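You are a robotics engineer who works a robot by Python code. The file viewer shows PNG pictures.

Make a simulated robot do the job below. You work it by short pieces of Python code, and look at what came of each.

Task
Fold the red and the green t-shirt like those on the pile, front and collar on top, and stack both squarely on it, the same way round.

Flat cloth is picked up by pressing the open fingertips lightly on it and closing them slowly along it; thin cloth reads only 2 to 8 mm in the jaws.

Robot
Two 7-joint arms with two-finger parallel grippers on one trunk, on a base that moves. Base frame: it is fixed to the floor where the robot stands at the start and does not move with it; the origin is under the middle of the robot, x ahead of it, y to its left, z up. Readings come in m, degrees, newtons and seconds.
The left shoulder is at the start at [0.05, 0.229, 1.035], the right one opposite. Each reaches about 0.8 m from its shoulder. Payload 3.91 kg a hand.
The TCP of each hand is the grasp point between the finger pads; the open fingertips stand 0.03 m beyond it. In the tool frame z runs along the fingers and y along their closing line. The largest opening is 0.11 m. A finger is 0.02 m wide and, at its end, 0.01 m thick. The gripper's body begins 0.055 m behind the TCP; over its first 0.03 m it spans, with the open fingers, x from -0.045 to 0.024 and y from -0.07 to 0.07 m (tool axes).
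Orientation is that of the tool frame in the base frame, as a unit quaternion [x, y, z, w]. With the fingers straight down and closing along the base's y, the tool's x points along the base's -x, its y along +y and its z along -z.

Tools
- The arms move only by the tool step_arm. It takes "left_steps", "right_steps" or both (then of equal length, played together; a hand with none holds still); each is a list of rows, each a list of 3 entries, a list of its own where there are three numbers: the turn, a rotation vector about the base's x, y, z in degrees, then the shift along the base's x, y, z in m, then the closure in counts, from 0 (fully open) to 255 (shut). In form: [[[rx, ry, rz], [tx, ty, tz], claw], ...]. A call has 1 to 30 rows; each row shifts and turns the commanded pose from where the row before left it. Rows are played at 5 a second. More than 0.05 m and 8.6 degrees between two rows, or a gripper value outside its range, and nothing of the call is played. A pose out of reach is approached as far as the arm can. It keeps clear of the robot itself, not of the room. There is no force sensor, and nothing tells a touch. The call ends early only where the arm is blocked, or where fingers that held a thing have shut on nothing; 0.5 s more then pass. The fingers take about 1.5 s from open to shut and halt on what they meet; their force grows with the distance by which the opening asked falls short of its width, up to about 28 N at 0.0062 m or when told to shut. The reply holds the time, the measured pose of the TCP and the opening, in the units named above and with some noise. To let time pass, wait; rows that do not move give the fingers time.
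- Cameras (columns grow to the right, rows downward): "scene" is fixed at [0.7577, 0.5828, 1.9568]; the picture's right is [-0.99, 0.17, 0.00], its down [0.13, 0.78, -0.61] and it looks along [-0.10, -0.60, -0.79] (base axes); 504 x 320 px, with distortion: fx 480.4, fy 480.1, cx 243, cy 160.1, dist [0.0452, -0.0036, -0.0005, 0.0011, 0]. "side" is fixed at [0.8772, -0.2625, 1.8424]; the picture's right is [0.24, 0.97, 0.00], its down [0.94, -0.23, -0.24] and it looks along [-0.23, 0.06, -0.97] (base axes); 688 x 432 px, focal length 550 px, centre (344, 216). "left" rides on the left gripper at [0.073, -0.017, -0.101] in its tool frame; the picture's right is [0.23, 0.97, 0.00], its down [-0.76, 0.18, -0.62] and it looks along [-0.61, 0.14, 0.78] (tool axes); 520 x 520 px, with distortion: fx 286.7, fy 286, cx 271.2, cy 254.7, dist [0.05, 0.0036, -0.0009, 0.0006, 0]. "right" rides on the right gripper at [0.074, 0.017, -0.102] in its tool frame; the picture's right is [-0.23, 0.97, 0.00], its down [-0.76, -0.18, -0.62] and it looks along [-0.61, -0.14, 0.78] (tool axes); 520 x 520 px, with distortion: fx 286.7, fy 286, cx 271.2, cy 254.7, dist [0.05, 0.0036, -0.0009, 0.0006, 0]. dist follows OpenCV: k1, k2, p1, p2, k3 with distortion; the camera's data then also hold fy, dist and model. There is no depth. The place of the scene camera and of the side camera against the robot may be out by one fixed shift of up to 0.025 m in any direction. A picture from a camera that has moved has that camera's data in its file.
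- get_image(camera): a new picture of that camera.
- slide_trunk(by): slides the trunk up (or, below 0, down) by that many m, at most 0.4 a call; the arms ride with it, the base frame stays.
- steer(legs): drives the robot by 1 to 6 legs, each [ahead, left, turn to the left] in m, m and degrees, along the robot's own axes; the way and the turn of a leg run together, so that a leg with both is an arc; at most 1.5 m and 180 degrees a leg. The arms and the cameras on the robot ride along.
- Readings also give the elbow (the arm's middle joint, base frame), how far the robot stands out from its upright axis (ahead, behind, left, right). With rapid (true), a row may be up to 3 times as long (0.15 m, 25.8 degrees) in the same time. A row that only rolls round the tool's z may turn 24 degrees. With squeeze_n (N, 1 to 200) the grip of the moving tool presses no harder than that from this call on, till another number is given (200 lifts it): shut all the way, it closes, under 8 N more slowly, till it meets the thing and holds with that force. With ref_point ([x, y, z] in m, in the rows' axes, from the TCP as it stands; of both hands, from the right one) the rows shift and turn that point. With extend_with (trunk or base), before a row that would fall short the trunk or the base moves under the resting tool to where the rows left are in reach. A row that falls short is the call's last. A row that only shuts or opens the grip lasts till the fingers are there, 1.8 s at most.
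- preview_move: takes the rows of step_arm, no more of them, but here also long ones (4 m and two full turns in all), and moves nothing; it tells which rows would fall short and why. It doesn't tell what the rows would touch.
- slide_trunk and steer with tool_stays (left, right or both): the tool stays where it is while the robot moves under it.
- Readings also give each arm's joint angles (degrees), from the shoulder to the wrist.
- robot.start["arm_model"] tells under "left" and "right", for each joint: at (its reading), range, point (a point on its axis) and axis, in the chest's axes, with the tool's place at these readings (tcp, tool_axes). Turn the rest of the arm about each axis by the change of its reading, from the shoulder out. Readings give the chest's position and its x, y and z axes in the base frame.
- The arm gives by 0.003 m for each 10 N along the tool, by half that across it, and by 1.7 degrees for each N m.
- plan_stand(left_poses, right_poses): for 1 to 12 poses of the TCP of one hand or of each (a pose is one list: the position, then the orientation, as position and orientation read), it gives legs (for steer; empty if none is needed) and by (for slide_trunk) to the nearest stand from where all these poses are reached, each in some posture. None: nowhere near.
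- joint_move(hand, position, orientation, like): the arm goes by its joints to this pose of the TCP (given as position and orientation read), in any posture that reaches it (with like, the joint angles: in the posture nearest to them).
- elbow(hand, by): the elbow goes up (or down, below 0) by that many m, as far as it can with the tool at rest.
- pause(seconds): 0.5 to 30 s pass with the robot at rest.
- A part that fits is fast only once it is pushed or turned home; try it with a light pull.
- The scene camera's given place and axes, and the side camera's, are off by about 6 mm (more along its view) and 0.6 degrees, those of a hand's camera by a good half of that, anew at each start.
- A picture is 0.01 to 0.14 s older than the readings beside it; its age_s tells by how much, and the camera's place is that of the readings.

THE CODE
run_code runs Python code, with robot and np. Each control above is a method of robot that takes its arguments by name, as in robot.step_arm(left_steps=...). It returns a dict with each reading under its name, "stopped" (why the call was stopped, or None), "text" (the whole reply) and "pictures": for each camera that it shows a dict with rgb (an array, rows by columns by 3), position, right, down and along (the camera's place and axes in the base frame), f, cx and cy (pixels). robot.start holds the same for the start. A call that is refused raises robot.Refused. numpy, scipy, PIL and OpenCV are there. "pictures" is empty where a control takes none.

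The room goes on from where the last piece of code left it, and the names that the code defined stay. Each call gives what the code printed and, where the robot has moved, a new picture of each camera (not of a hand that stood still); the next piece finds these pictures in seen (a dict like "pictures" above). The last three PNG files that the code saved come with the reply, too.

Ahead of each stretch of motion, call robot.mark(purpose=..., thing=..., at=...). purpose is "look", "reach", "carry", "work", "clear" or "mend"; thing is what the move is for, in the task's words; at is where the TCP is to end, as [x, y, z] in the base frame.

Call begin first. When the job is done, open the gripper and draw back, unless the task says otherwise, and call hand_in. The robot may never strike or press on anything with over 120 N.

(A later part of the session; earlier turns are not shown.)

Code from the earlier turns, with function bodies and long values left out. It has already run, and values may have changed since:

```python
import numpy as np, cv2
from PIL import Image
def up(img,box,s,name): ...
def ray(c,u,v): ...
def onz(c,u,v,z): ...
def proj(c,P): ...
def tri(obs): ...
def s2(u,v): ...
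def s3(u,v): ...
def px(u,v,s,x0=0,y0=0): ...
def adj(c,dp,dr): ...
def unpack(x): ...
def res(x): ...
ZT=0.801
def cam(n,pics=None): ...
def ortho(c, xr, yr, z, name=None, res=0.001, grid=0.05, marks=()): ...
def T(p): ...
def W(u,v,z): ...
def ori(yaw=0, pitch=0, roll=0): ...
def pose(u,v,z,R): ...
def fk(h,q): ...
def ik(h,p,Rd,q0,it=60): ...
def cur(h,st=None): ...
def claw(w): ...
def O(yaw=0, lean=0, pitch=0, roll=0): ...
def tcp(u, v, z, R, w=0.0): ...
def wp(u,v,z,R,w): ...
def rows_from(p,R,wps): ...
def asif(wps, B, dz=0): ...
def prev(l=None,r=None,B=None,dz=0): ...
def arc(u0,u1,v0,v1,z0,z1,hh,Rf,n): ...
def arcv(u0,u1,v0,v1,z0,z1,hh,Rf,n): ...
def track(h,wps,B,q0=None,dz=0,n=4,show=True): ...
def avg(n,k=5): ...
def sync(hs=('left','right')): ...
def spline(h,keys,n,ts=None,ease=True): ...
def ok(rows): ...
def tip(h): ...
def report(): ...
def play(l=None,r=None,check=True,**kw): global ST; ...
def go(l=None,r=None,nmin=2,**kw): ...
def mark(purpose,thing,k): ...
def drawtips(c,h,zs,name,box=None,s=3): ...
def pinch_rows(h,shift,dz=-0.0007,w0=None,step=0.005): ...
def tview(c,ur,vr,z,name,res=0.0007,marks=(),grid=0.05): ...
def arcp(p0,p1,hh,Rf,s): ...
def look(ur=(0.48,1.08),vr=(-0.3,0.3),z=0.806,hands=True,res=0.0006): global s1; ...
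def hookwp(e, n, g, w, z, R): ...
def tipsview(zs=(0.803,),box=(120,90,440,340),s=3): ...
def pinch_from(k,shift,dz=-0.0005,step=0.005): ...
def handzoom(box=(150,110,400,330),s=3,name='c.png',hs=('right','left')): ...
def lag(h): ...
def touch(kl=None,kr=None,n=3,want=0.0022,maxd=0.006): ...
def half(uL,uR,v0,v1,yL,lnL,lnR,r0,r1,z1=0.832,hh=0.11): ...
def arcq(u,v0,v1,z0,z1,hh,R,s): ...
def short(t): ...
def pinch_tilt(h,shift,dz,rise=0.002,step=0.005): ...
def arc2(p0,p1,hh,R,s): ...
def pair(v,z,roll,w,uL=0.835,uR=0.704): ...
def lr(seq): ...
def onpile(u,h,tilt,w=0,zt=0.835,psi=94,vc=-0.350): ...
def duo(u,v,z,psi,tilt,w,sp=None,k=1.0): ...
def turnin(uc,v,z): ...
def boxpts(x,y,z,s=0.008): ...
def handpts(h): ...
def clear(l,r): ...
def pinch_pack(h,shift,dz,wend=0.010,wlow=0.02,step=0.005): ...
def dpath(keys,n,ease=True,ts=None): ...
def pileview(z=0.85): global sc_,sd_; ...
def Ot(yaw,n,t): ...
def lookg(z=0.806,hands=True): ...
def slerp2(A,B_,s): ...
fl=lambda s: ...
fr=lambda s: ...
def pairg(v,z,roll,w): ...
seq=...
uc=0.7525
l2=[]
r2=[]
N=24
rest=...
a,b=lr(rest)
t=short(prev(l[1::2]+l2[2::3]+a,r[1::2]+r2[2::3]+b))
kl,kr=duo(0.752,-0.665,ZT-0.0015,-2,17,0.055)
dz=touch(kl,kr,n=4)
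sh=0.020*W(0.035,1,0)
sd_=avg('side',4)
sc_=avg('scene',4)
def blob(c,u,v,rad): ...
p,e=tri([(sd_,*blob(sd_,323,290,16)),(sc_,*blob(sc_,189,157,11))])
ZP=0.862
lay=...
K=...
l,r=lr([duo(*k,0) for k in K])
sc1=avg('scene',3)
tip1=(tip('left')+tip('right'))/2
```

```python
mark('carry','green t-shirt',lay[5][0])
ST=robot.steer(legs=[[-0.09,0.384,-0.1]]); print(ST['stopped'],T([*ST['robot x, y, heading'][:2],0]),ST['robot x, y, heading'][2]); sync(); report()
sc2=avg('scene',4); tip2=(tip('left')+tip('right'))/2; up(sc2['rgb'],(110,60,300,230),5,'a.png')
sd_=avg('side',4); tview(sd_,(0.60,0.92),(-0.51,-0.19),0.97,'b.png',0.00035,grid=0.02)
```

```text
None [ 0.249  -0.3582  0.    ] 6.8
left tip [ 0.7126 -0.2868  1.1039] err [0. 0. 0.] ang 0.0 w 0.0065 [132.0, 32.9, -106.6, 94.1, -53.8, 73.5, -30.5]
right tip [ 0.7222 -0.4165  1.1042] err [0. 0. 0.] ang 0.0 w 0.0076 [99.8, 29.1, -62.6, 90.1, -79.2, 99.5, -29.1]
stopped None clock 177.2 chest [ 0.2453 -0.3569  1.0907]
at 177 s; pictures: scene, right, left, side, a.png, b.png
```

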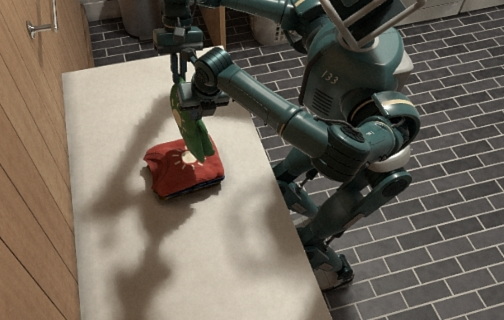

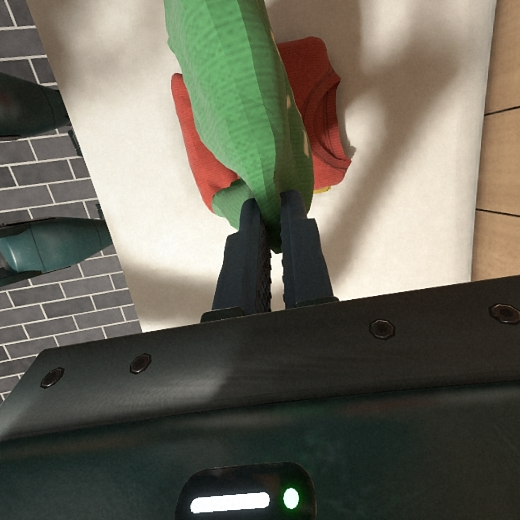

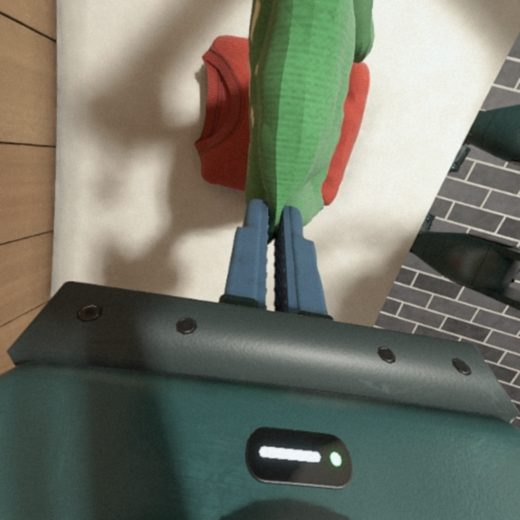

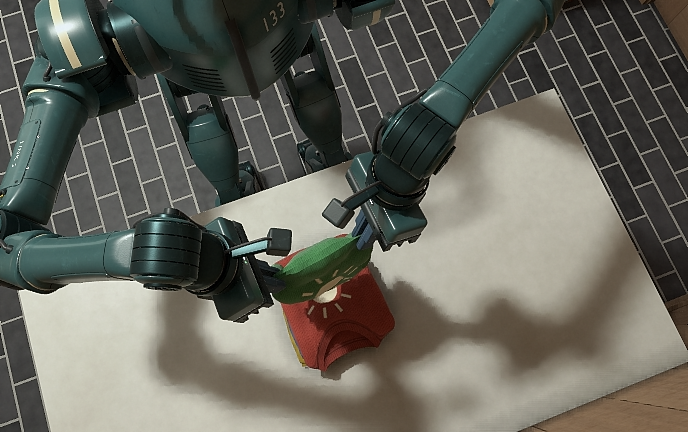

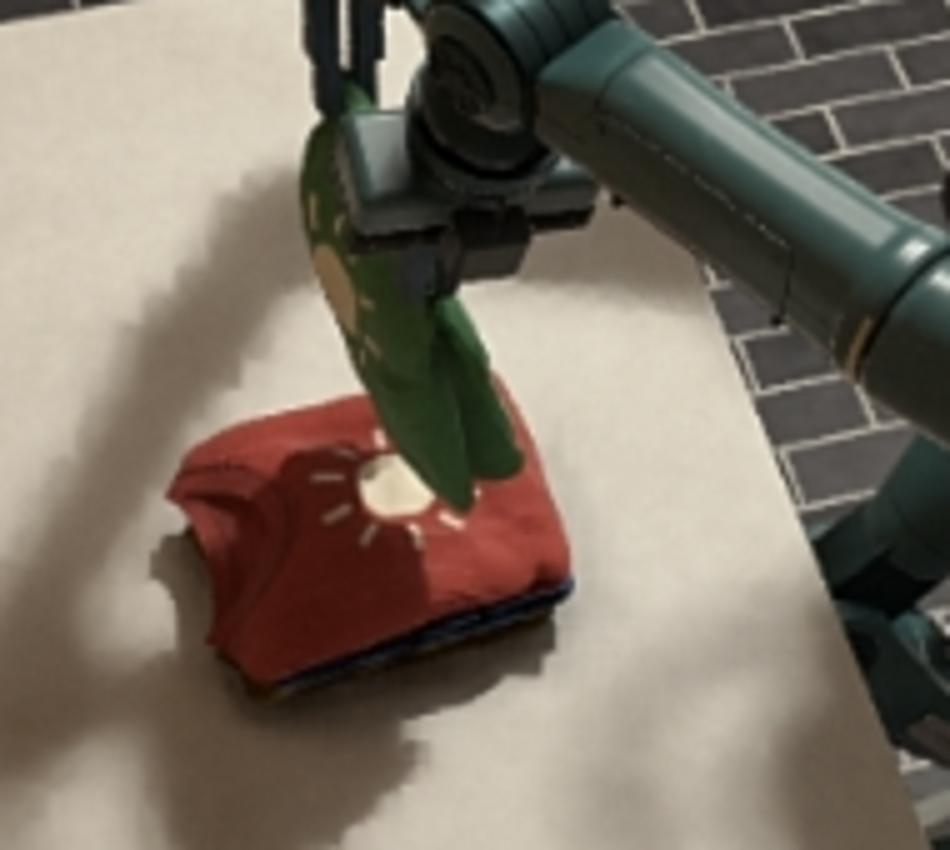

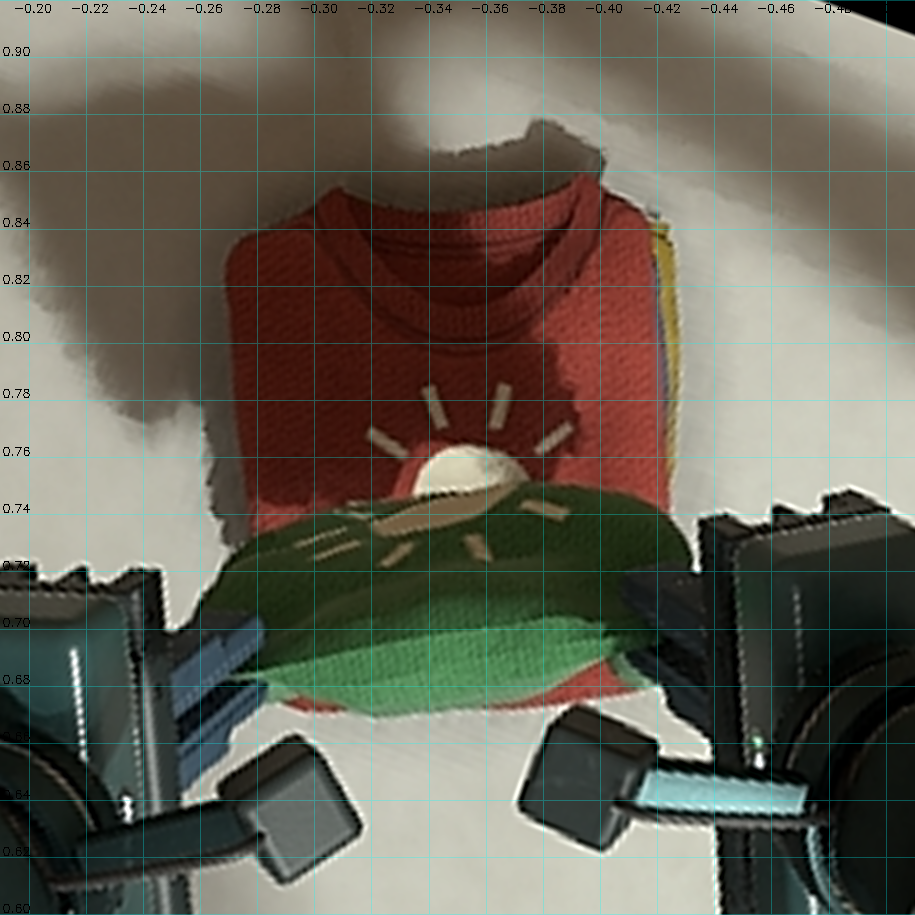

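```python
D=W(*(tip2-tip1)); c1=dict(sc1); c1['position']=np.array(sc1['position'])+D
for n,a,b in[('chest',(229,367),(465,514)),('hem',(258,337),(503,479))]:
    p,e=tri([(c1,*px(*a,5,100,0)),(sc2,*px(*b,5,110,60))]); print(n,T(p),e,'length',tip2[2]-p[2],'du',T(p)[0]-tip2[0])
ZP=0.862
keys=[(0.7174,0.238,-10),(0.80,0.228,-11),(0.876,0.198,-12),(0.886,0.170,-13),(0.868,0.146,-15),(0.819,0.118,-20),(0.748,0.060,-30),(0.686,0.004,-40)]
K=dpath(keys,30,ts=[0,0.13,0.30,0.40,0.49,0.62,0.81,1])
l,r=lr([onpile(*k,0,ZP,94,-0.353) for k in K]); print(short(prev(l,r)))
up(sc2['rgb'],(150,90,240,180),10,'a.png')
```

```text
chest [ 0.7079 -0.2736  0.9327] [0.0003, 0.0003] length 0.1714018309523745 du -0.009501240306627579
hem [ 0.686  -0.2788  0.9479] [0.0007, 0.0007] length 0.15617648572549636 du -0.03134622827439337
OK
at 177 s; pictures: scene, side, a.png
```

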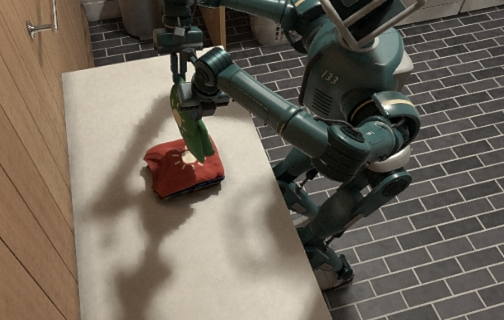

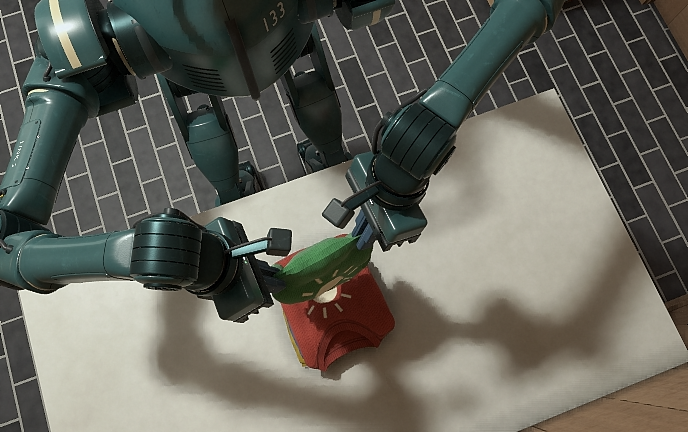

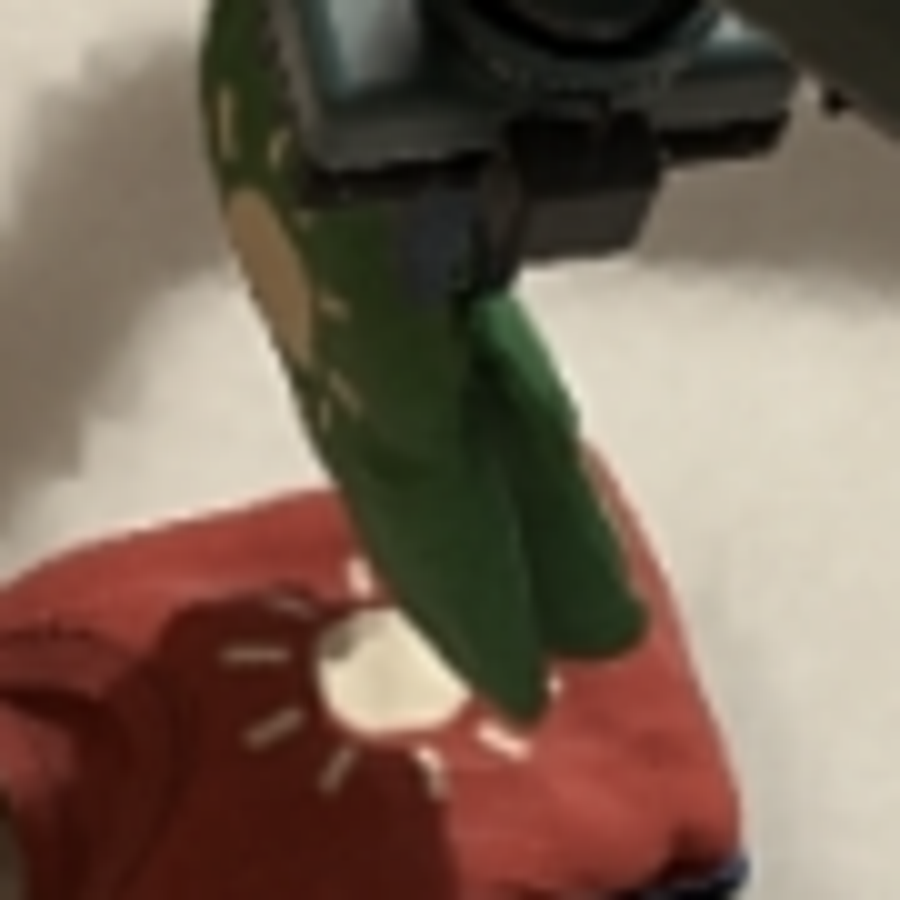

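```python
report()
```

```text
left tip [ 0.7126 -0.2868  1.1039] err [0. 0. 0.] ang 0.0 w 0.0065 [132.0, 32.9, -106.6, 94.1, -53.8, 73.5, -30.5]
right tip [ 0.7222 -0.4165  1.1042] err [0. 0. 0.] ang 0.0 w 0.0076 [99.8, 29.1, -62.6, 90.1, -79.2, 99.5, -29.1]
stopped None clock 177.2 chest [ 0.2453 -0.3569  1.0907]
at 177 s; pictures: none, as the robot has not moved
```

```python
sd_=avg('side',4); sc_=avg('scene',4)
up(sc_['rgb'],(80,40,300,240),5,'a.png')
Image.fromarray(sd_['rgb']).resize((1376,864),Image.BICUBIC).save('b.png')
handzoom((0,0,520,520),1.4)
print(len(l),[np.round(T(x[0]),3) for x in l[::5]])
```

```text
30 [array([ 0.72 , -0.28 ,  1.131]), array([ 0.799, -0.275,  1.12 ]), array([ 0.869, -0.27 ,  1.084]), array([ 0.837, -0.272,  1.029]), array([ 0.753, -0.278,  0.973]), array([ 0.692, -0.282,  0.921])]
at 177 s; pictures: a.png, b.png, c.png
```

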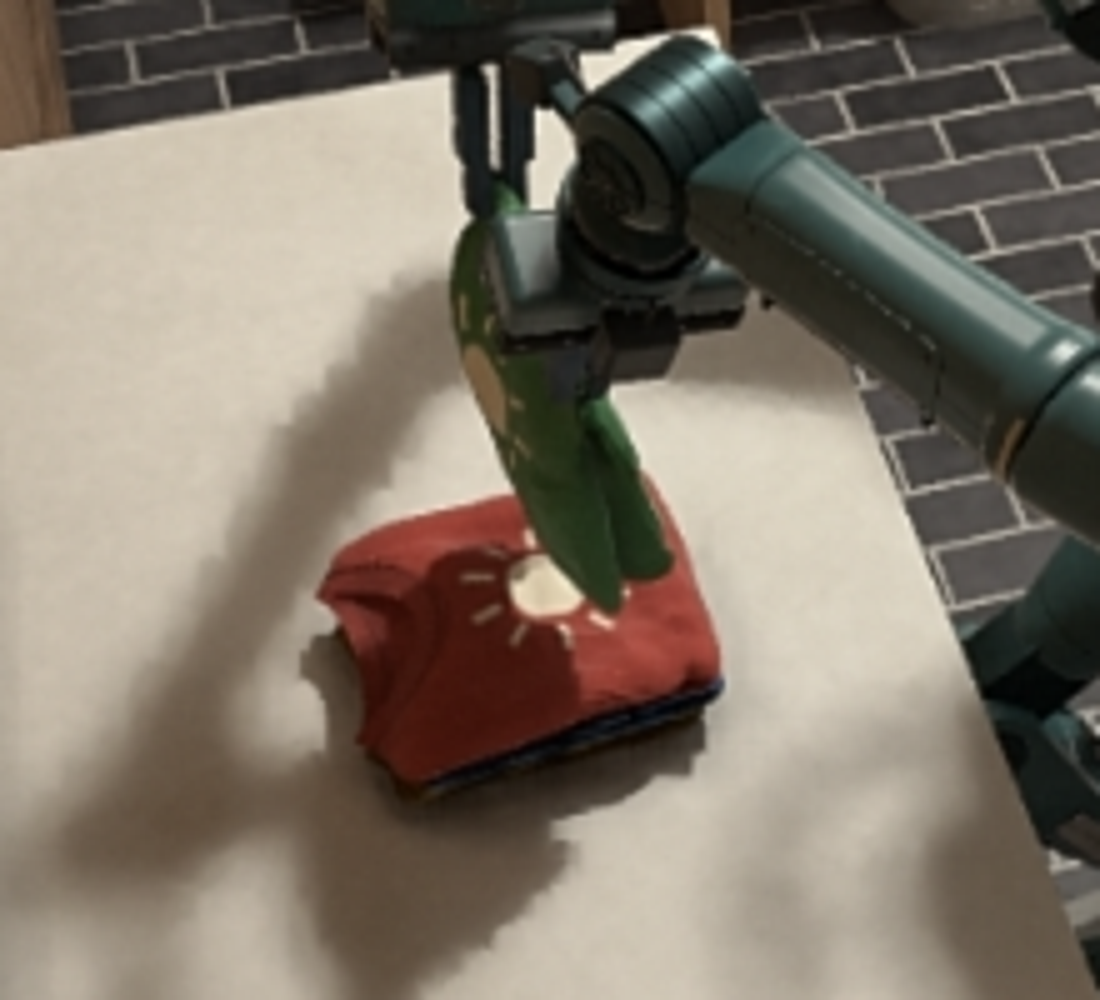

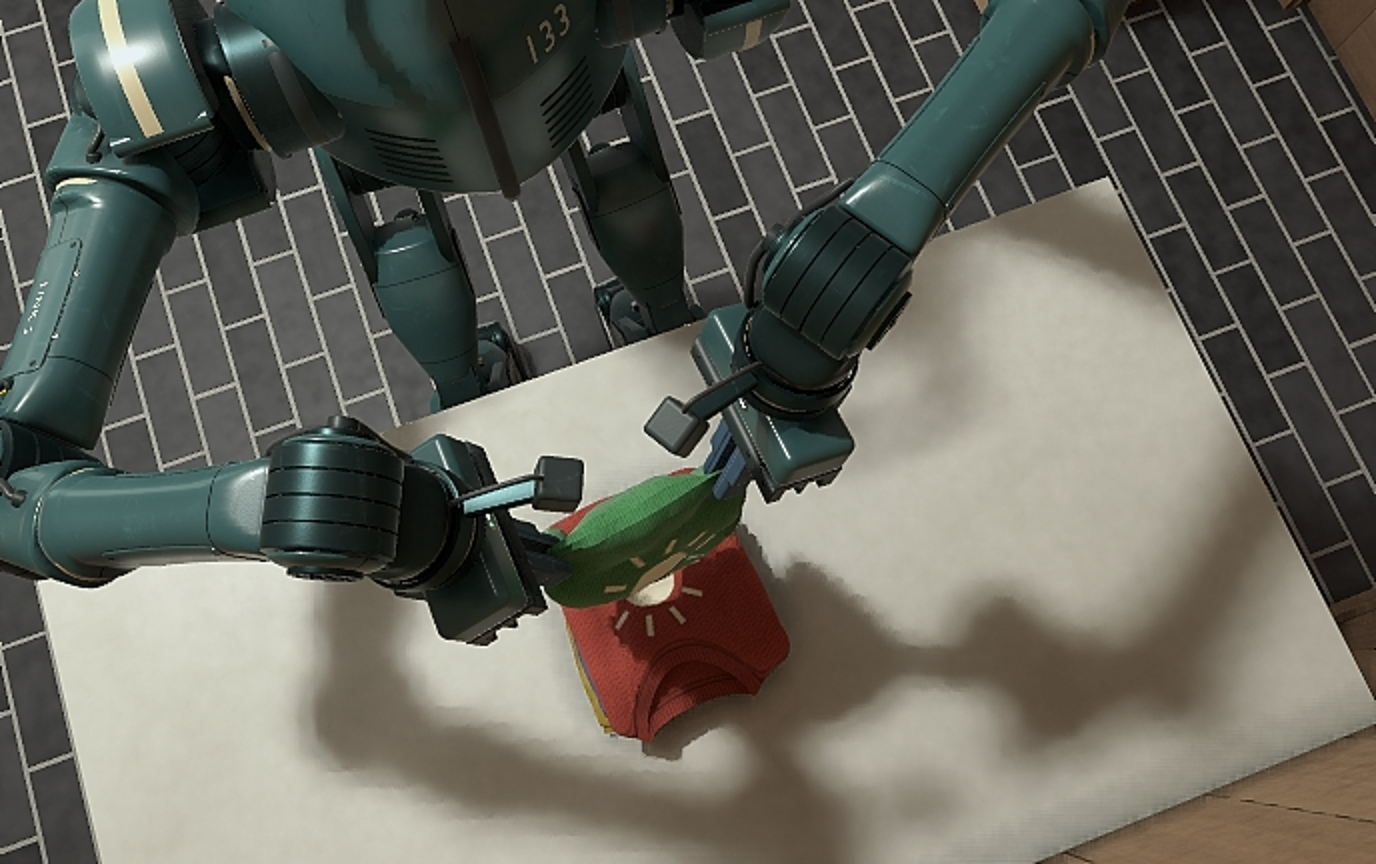

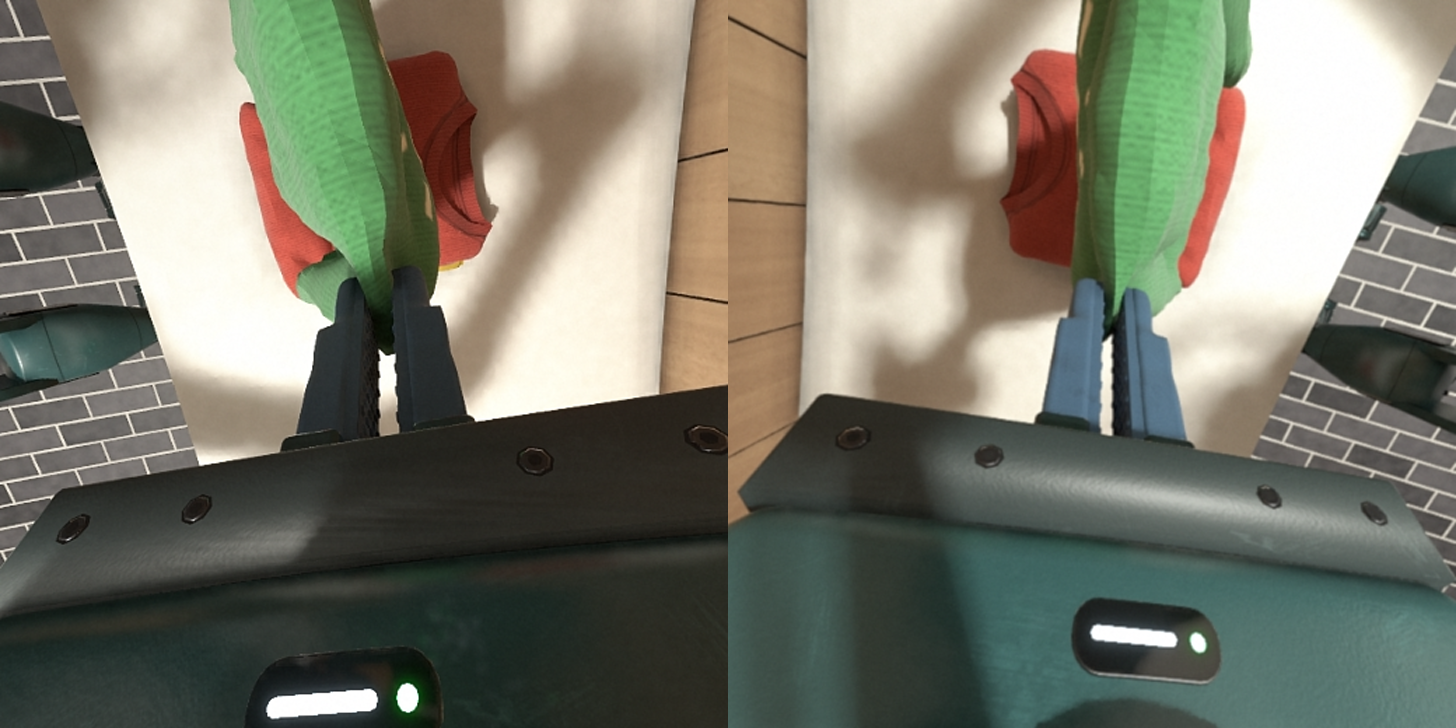

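```python
ZP=0.862
keys=[(0.7174,0.238,-10),(0.80,0.228,-11),(0.882,0.196,-12),(0.892,0.166,-13),(0.870,0.145,-15),(0.825,0.127,-20),(0.780,0.098,-25)]
K=dpath(keys,24,ts=[0,0.17,0.39,0.52,0.65,0.82,1]); l,r=lr([onpile(*k,0,ZP,94,-0.353) for k in K])
t=prev(l,r); print(t[:400])
if 'every row is in reach' in t:
    mark('carry','green t-shirt',onpile(0.686,0.004,-40,0,ZP,94,-0.353)[0]); play(l,r); pileview(0.885); up(sc_['rgb'],(80,60,260,230),6,'b.png'); handzoom((0,0,520,340),1.6)
```

```text
every row is in reach
left tip [ 0.7757 -0.286   0.966 ] err [0.0003 0.0006 0.0004] ang 0.3 w 0.0061 [123.1, 32.4, -120.5, 104.5, -82.3, 45.5, -21.3]
right tip [ 0.7847 -0.4162  0.9656] err [0.0003 0.0001 0.0001] ang 0.4 w 0.0076 [84.6, 35.8, -71.5, 100.5, -101.7, 76.1, -34.6]
stopped None clock 182.5 chest [ 0.2453 -0.3565  1.0911]
at 183 s; pictures: scene, right, left, side, a.png, b.png, c.png
```

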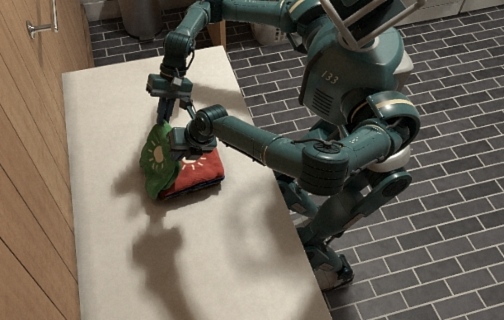

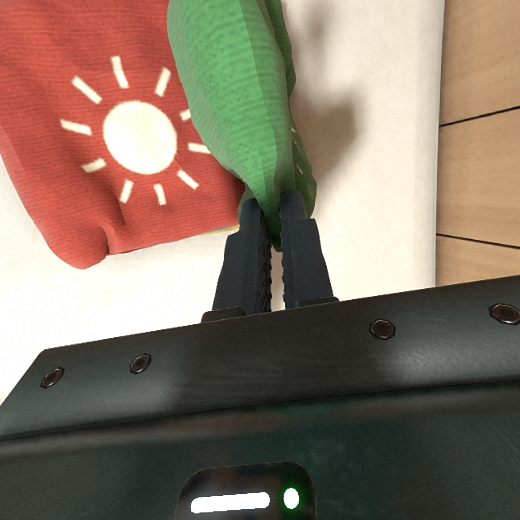

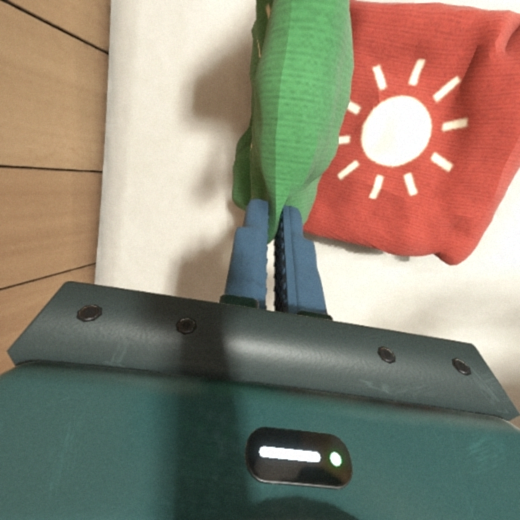

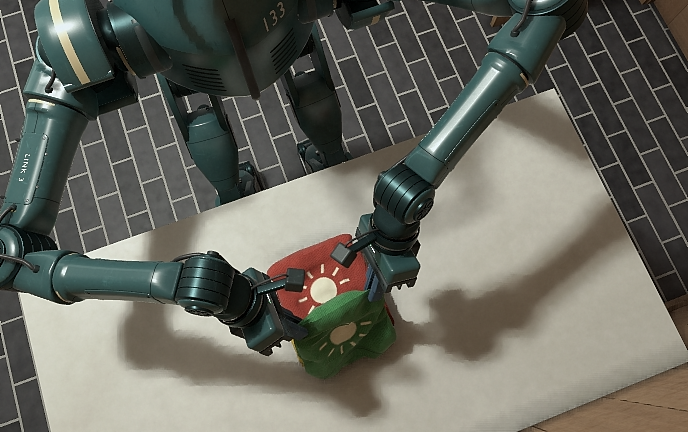

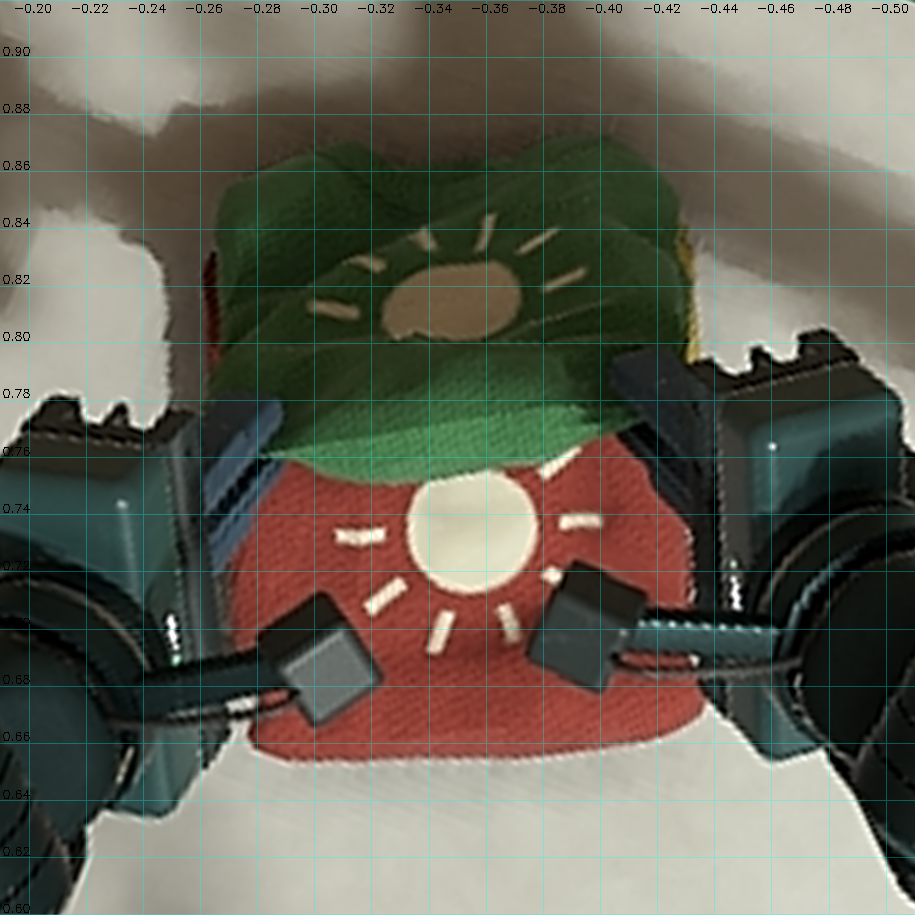

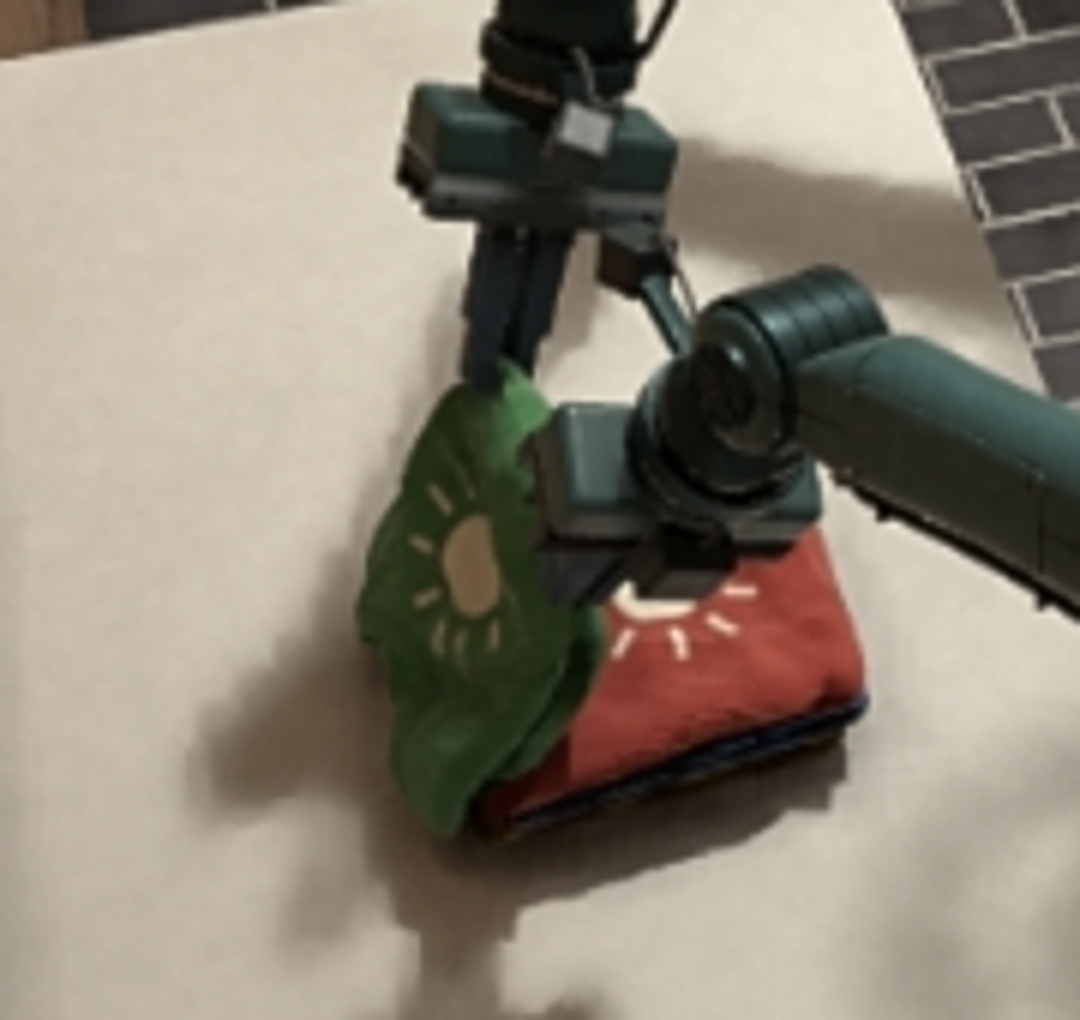

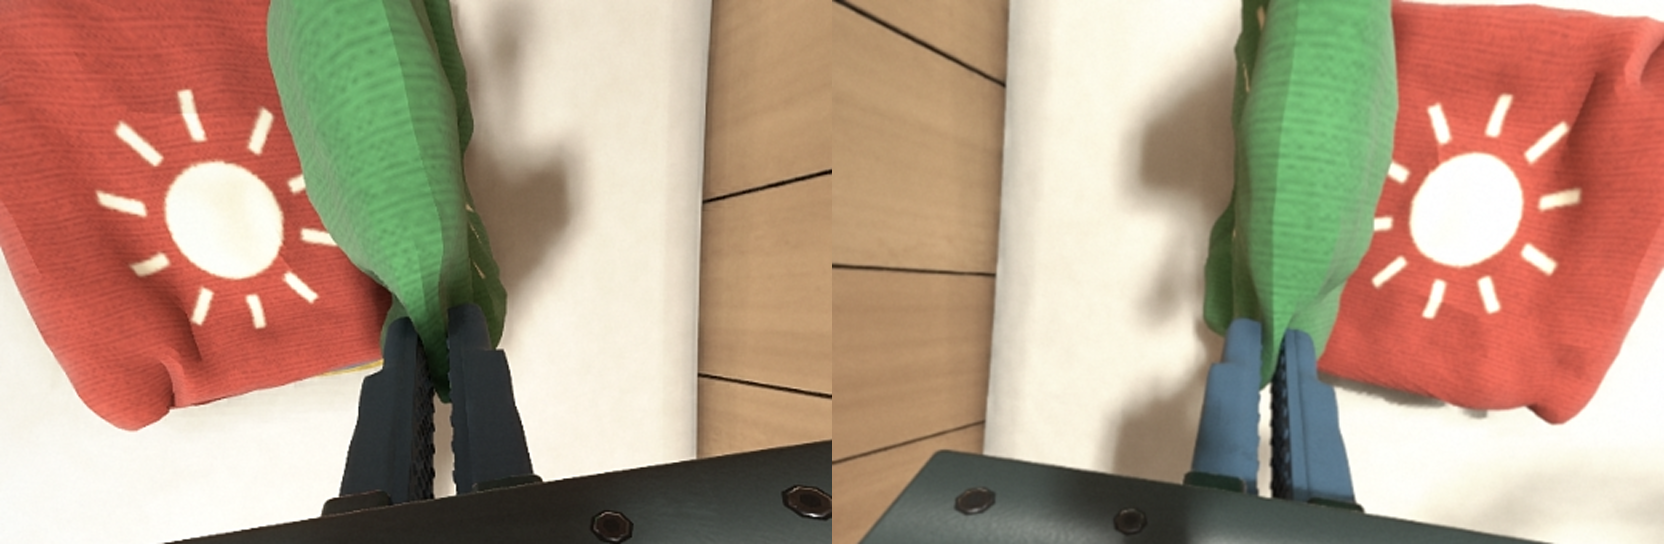

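```python
report()
keys=[(0.780,0.098,-25),(0.735,0.058,-32),(0.688,0.008,-40)]
K=dpath(keys,11); l,r=lr([onpile(*k,0,ZP,94,-0.353) for k in K])
t=prev(l,r); print(t[:400])
if 'every row is in reach' in t and abs(tip('left')[0]-0.7757)<0.005:
    mark('carry','green t-shirt',l[-1]); play(l,r); pileview(0.885); up(sc_['rgb'],(100,80,260,230),7,'b.png'); handzoom((0,0,520,340),1.6)
```

```text
left tip [ 0.7757 -0.286   0.966 ] err [0.0003 0.0006 0.0004] ang 0.3 w 0.0061 [123.1, 32.4, -120.5, 104.5, -82.3, 45.5, -21.3]
right tip [ 0.7847 -0.4162  0.9656] err [0.0003 0.0001 0.0001] ang 0.4 w 0.0076 [84.6, 35.8, -71.5, 100.5, -101.7, 76.1, -34.6]
stopped None clock 182.5 chest [ 0.2453 -0.3565  1.0911]
every row is in reach
left tip [ 0.6835 -0.2926  0.8768] err [0.0001 0.0004 0.0003] ang 0.1 w 0.0061 [112.1, 34.6, -125.6, 133.7, -143.6, 54.9, 28.8]
right tip [ 0.6925 -0.4222  0.877 ] err [-0.      0.0005  0.0005] ang 0.1 w 0.0072 [68.5, 47.9, -79.3, 132.0, -138.8, 67.4, -13.4]
stopped None clock 185.6 chest [ 0.2454 -0.3565  1.0909]
at 186 s; pictures: scene, right, left, side, a.png, b.png, c.png
```

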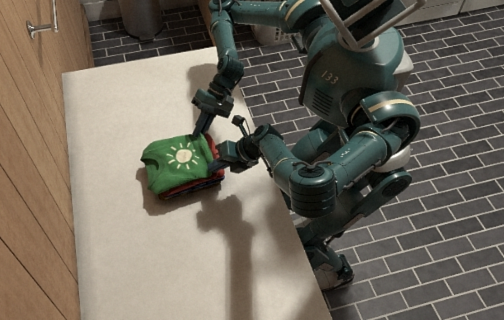

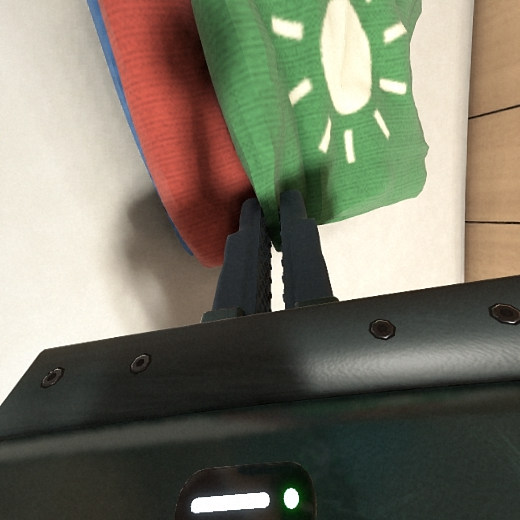

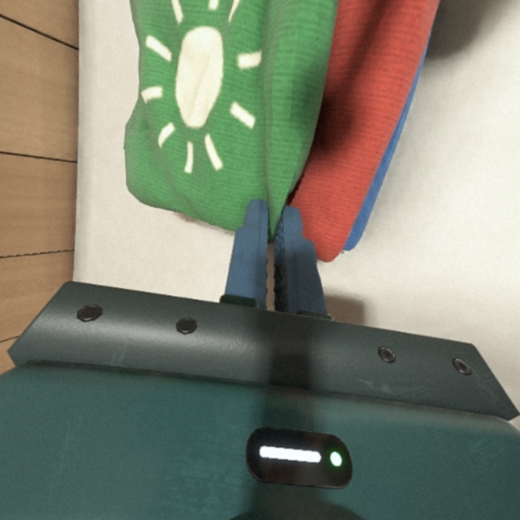

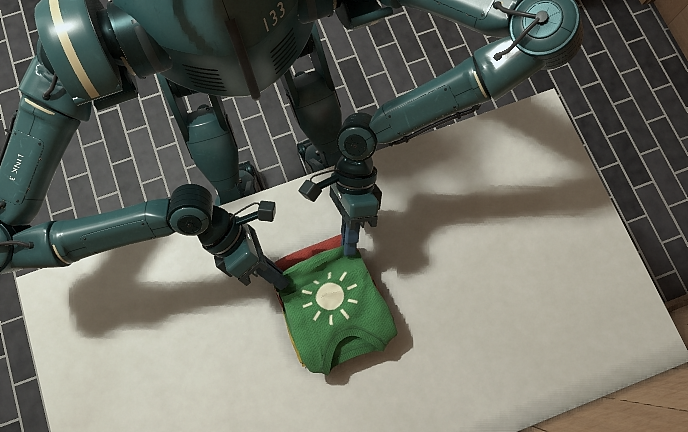

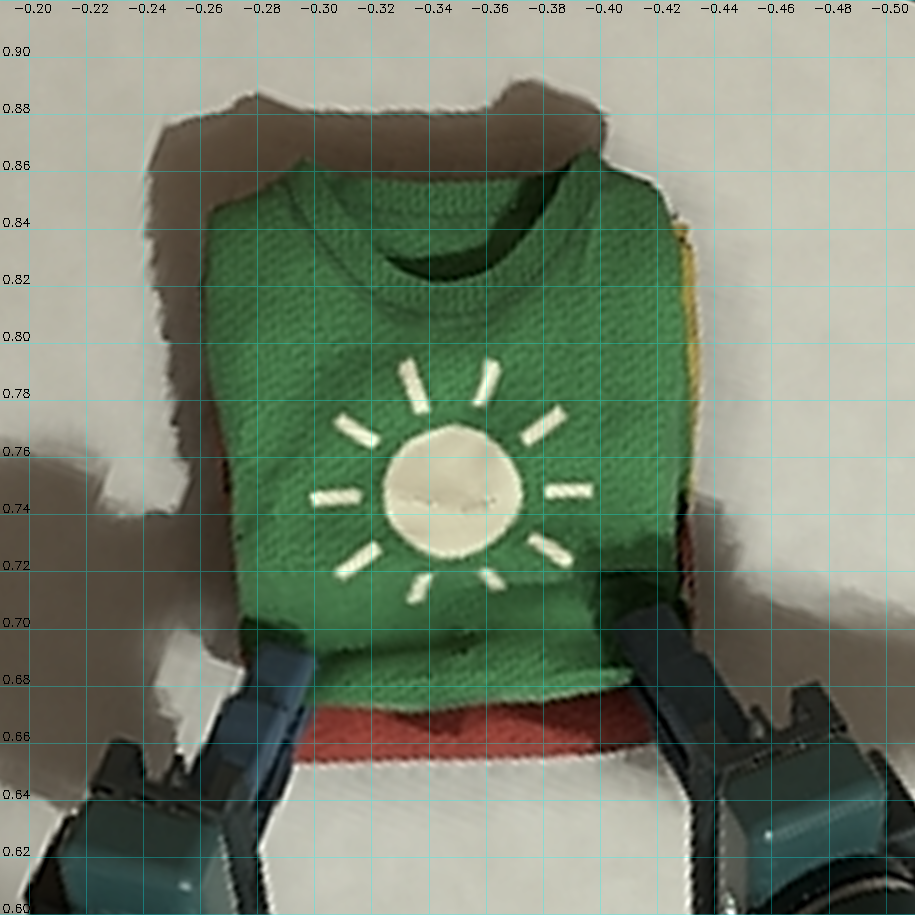

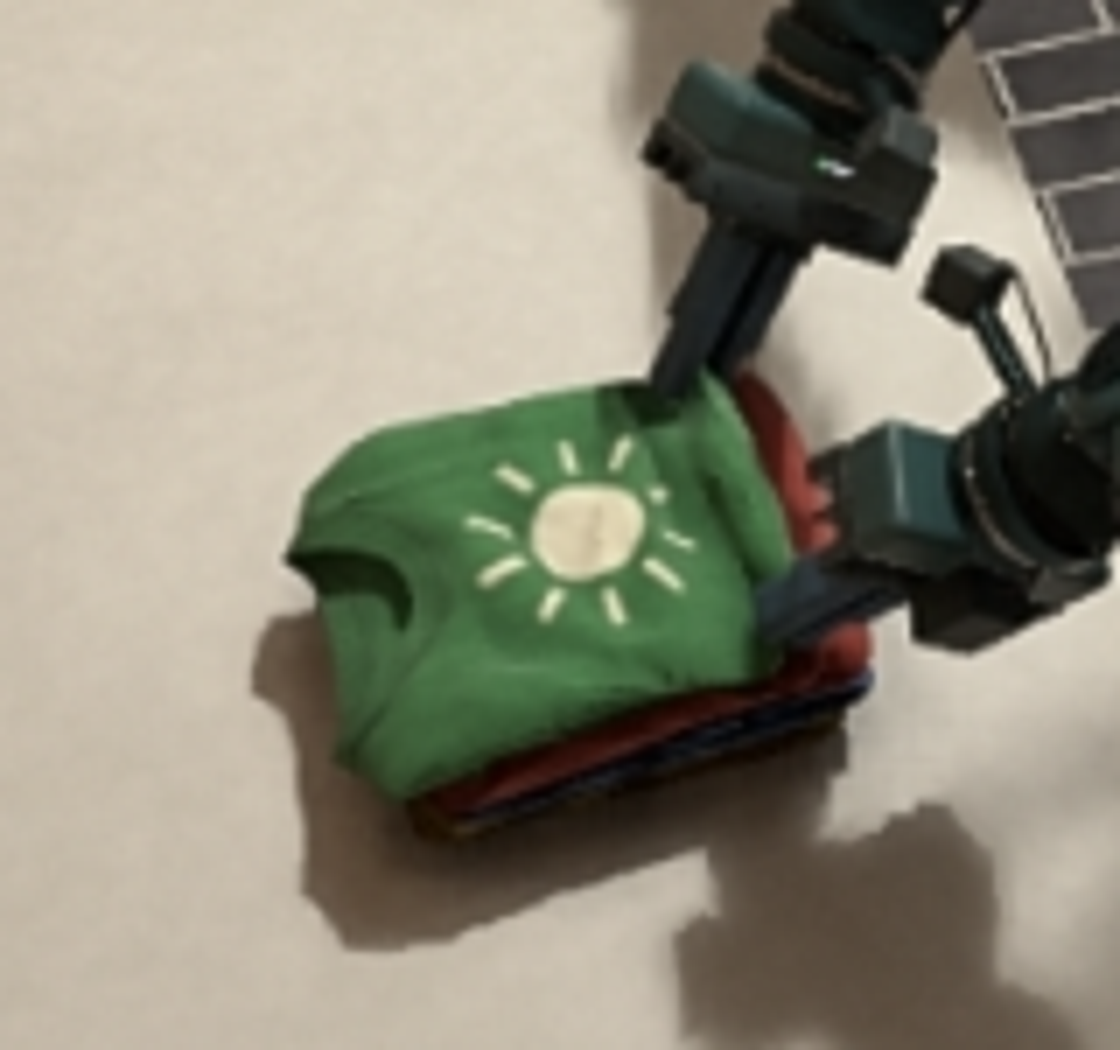

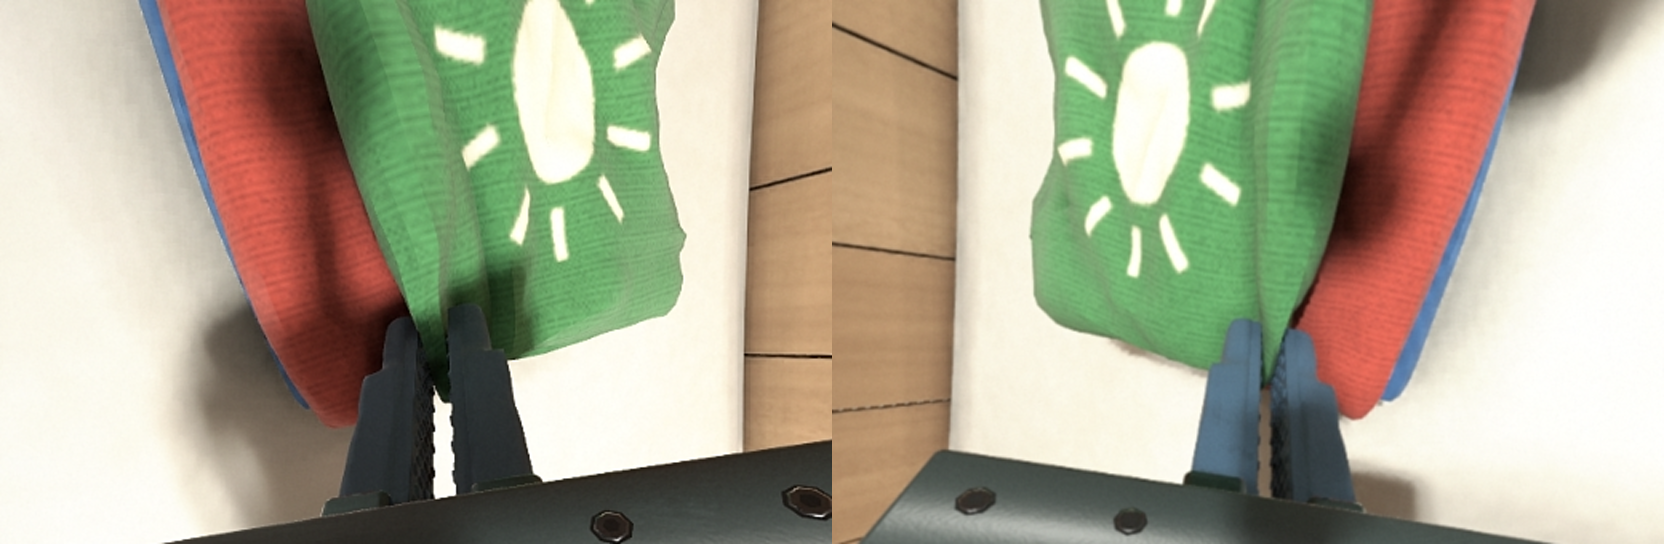

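```python
keys=[(0.684,0.008,-40.5,0),(0.679,0.008,-41.3,0),(0.675,0.008,-42,0),(0.674,0.007,-42,0)]
l,r=lr([onpile(*k,ZP,94,-0.353) for k in keys])
rel=[(0.674,0.007,-42,0.015),(0.675,0.006,-42,0.027),(0.676,0.006,-42,0.04),(0.676,0.006,-42,0.045),(0.667,0.006,-42,0.045),(0.656,0.006,-40,0.045),(0.645,0.006,-37,0.045),(0.636,0.009,-33,0.045),(0.630,0.022,-28,0.045),(0.627,0.04,-23,0.045),(0.625,0.06,-18,0.045)]
l2,r2=lr([onpile(*k,ZP,94,-0.353) for k in rel])
print(prev(l+l2,r+r2)[:600])
t=prev(l,r)
if 'every row is in reach' in t:
    mark('carry','green t-shirt',l[-1]); play(l,r); pileview(0.885); up(sc_['rgb'],(120,110,250,220),8,'b.png'); handzoom((0,0,520,340),1.6)
```

```text
every row is in reach
left tip [ 0.6693 -0.2938  0.8757] err [-0.      0.0003  0.0002] ang 0.4 w 0.0061 [110.4, 34.4, -125.2, 136.9, -147.8, 59.2, 31.6]
right tip [ 0.6783 -0.4237  0.8756] err [-0.0001  0.0001  0.0002] ang 0.4 w 0.0072 [66.8, 48.9, -79.8, 135.6, -143.4, 68.7, -11.1]
stopped None clock 190.0 chest [ 0.2454 -0.3565  1.0908]
at 191 s; pictures: scene, right, left, side, a.png, b.png, c.png
```

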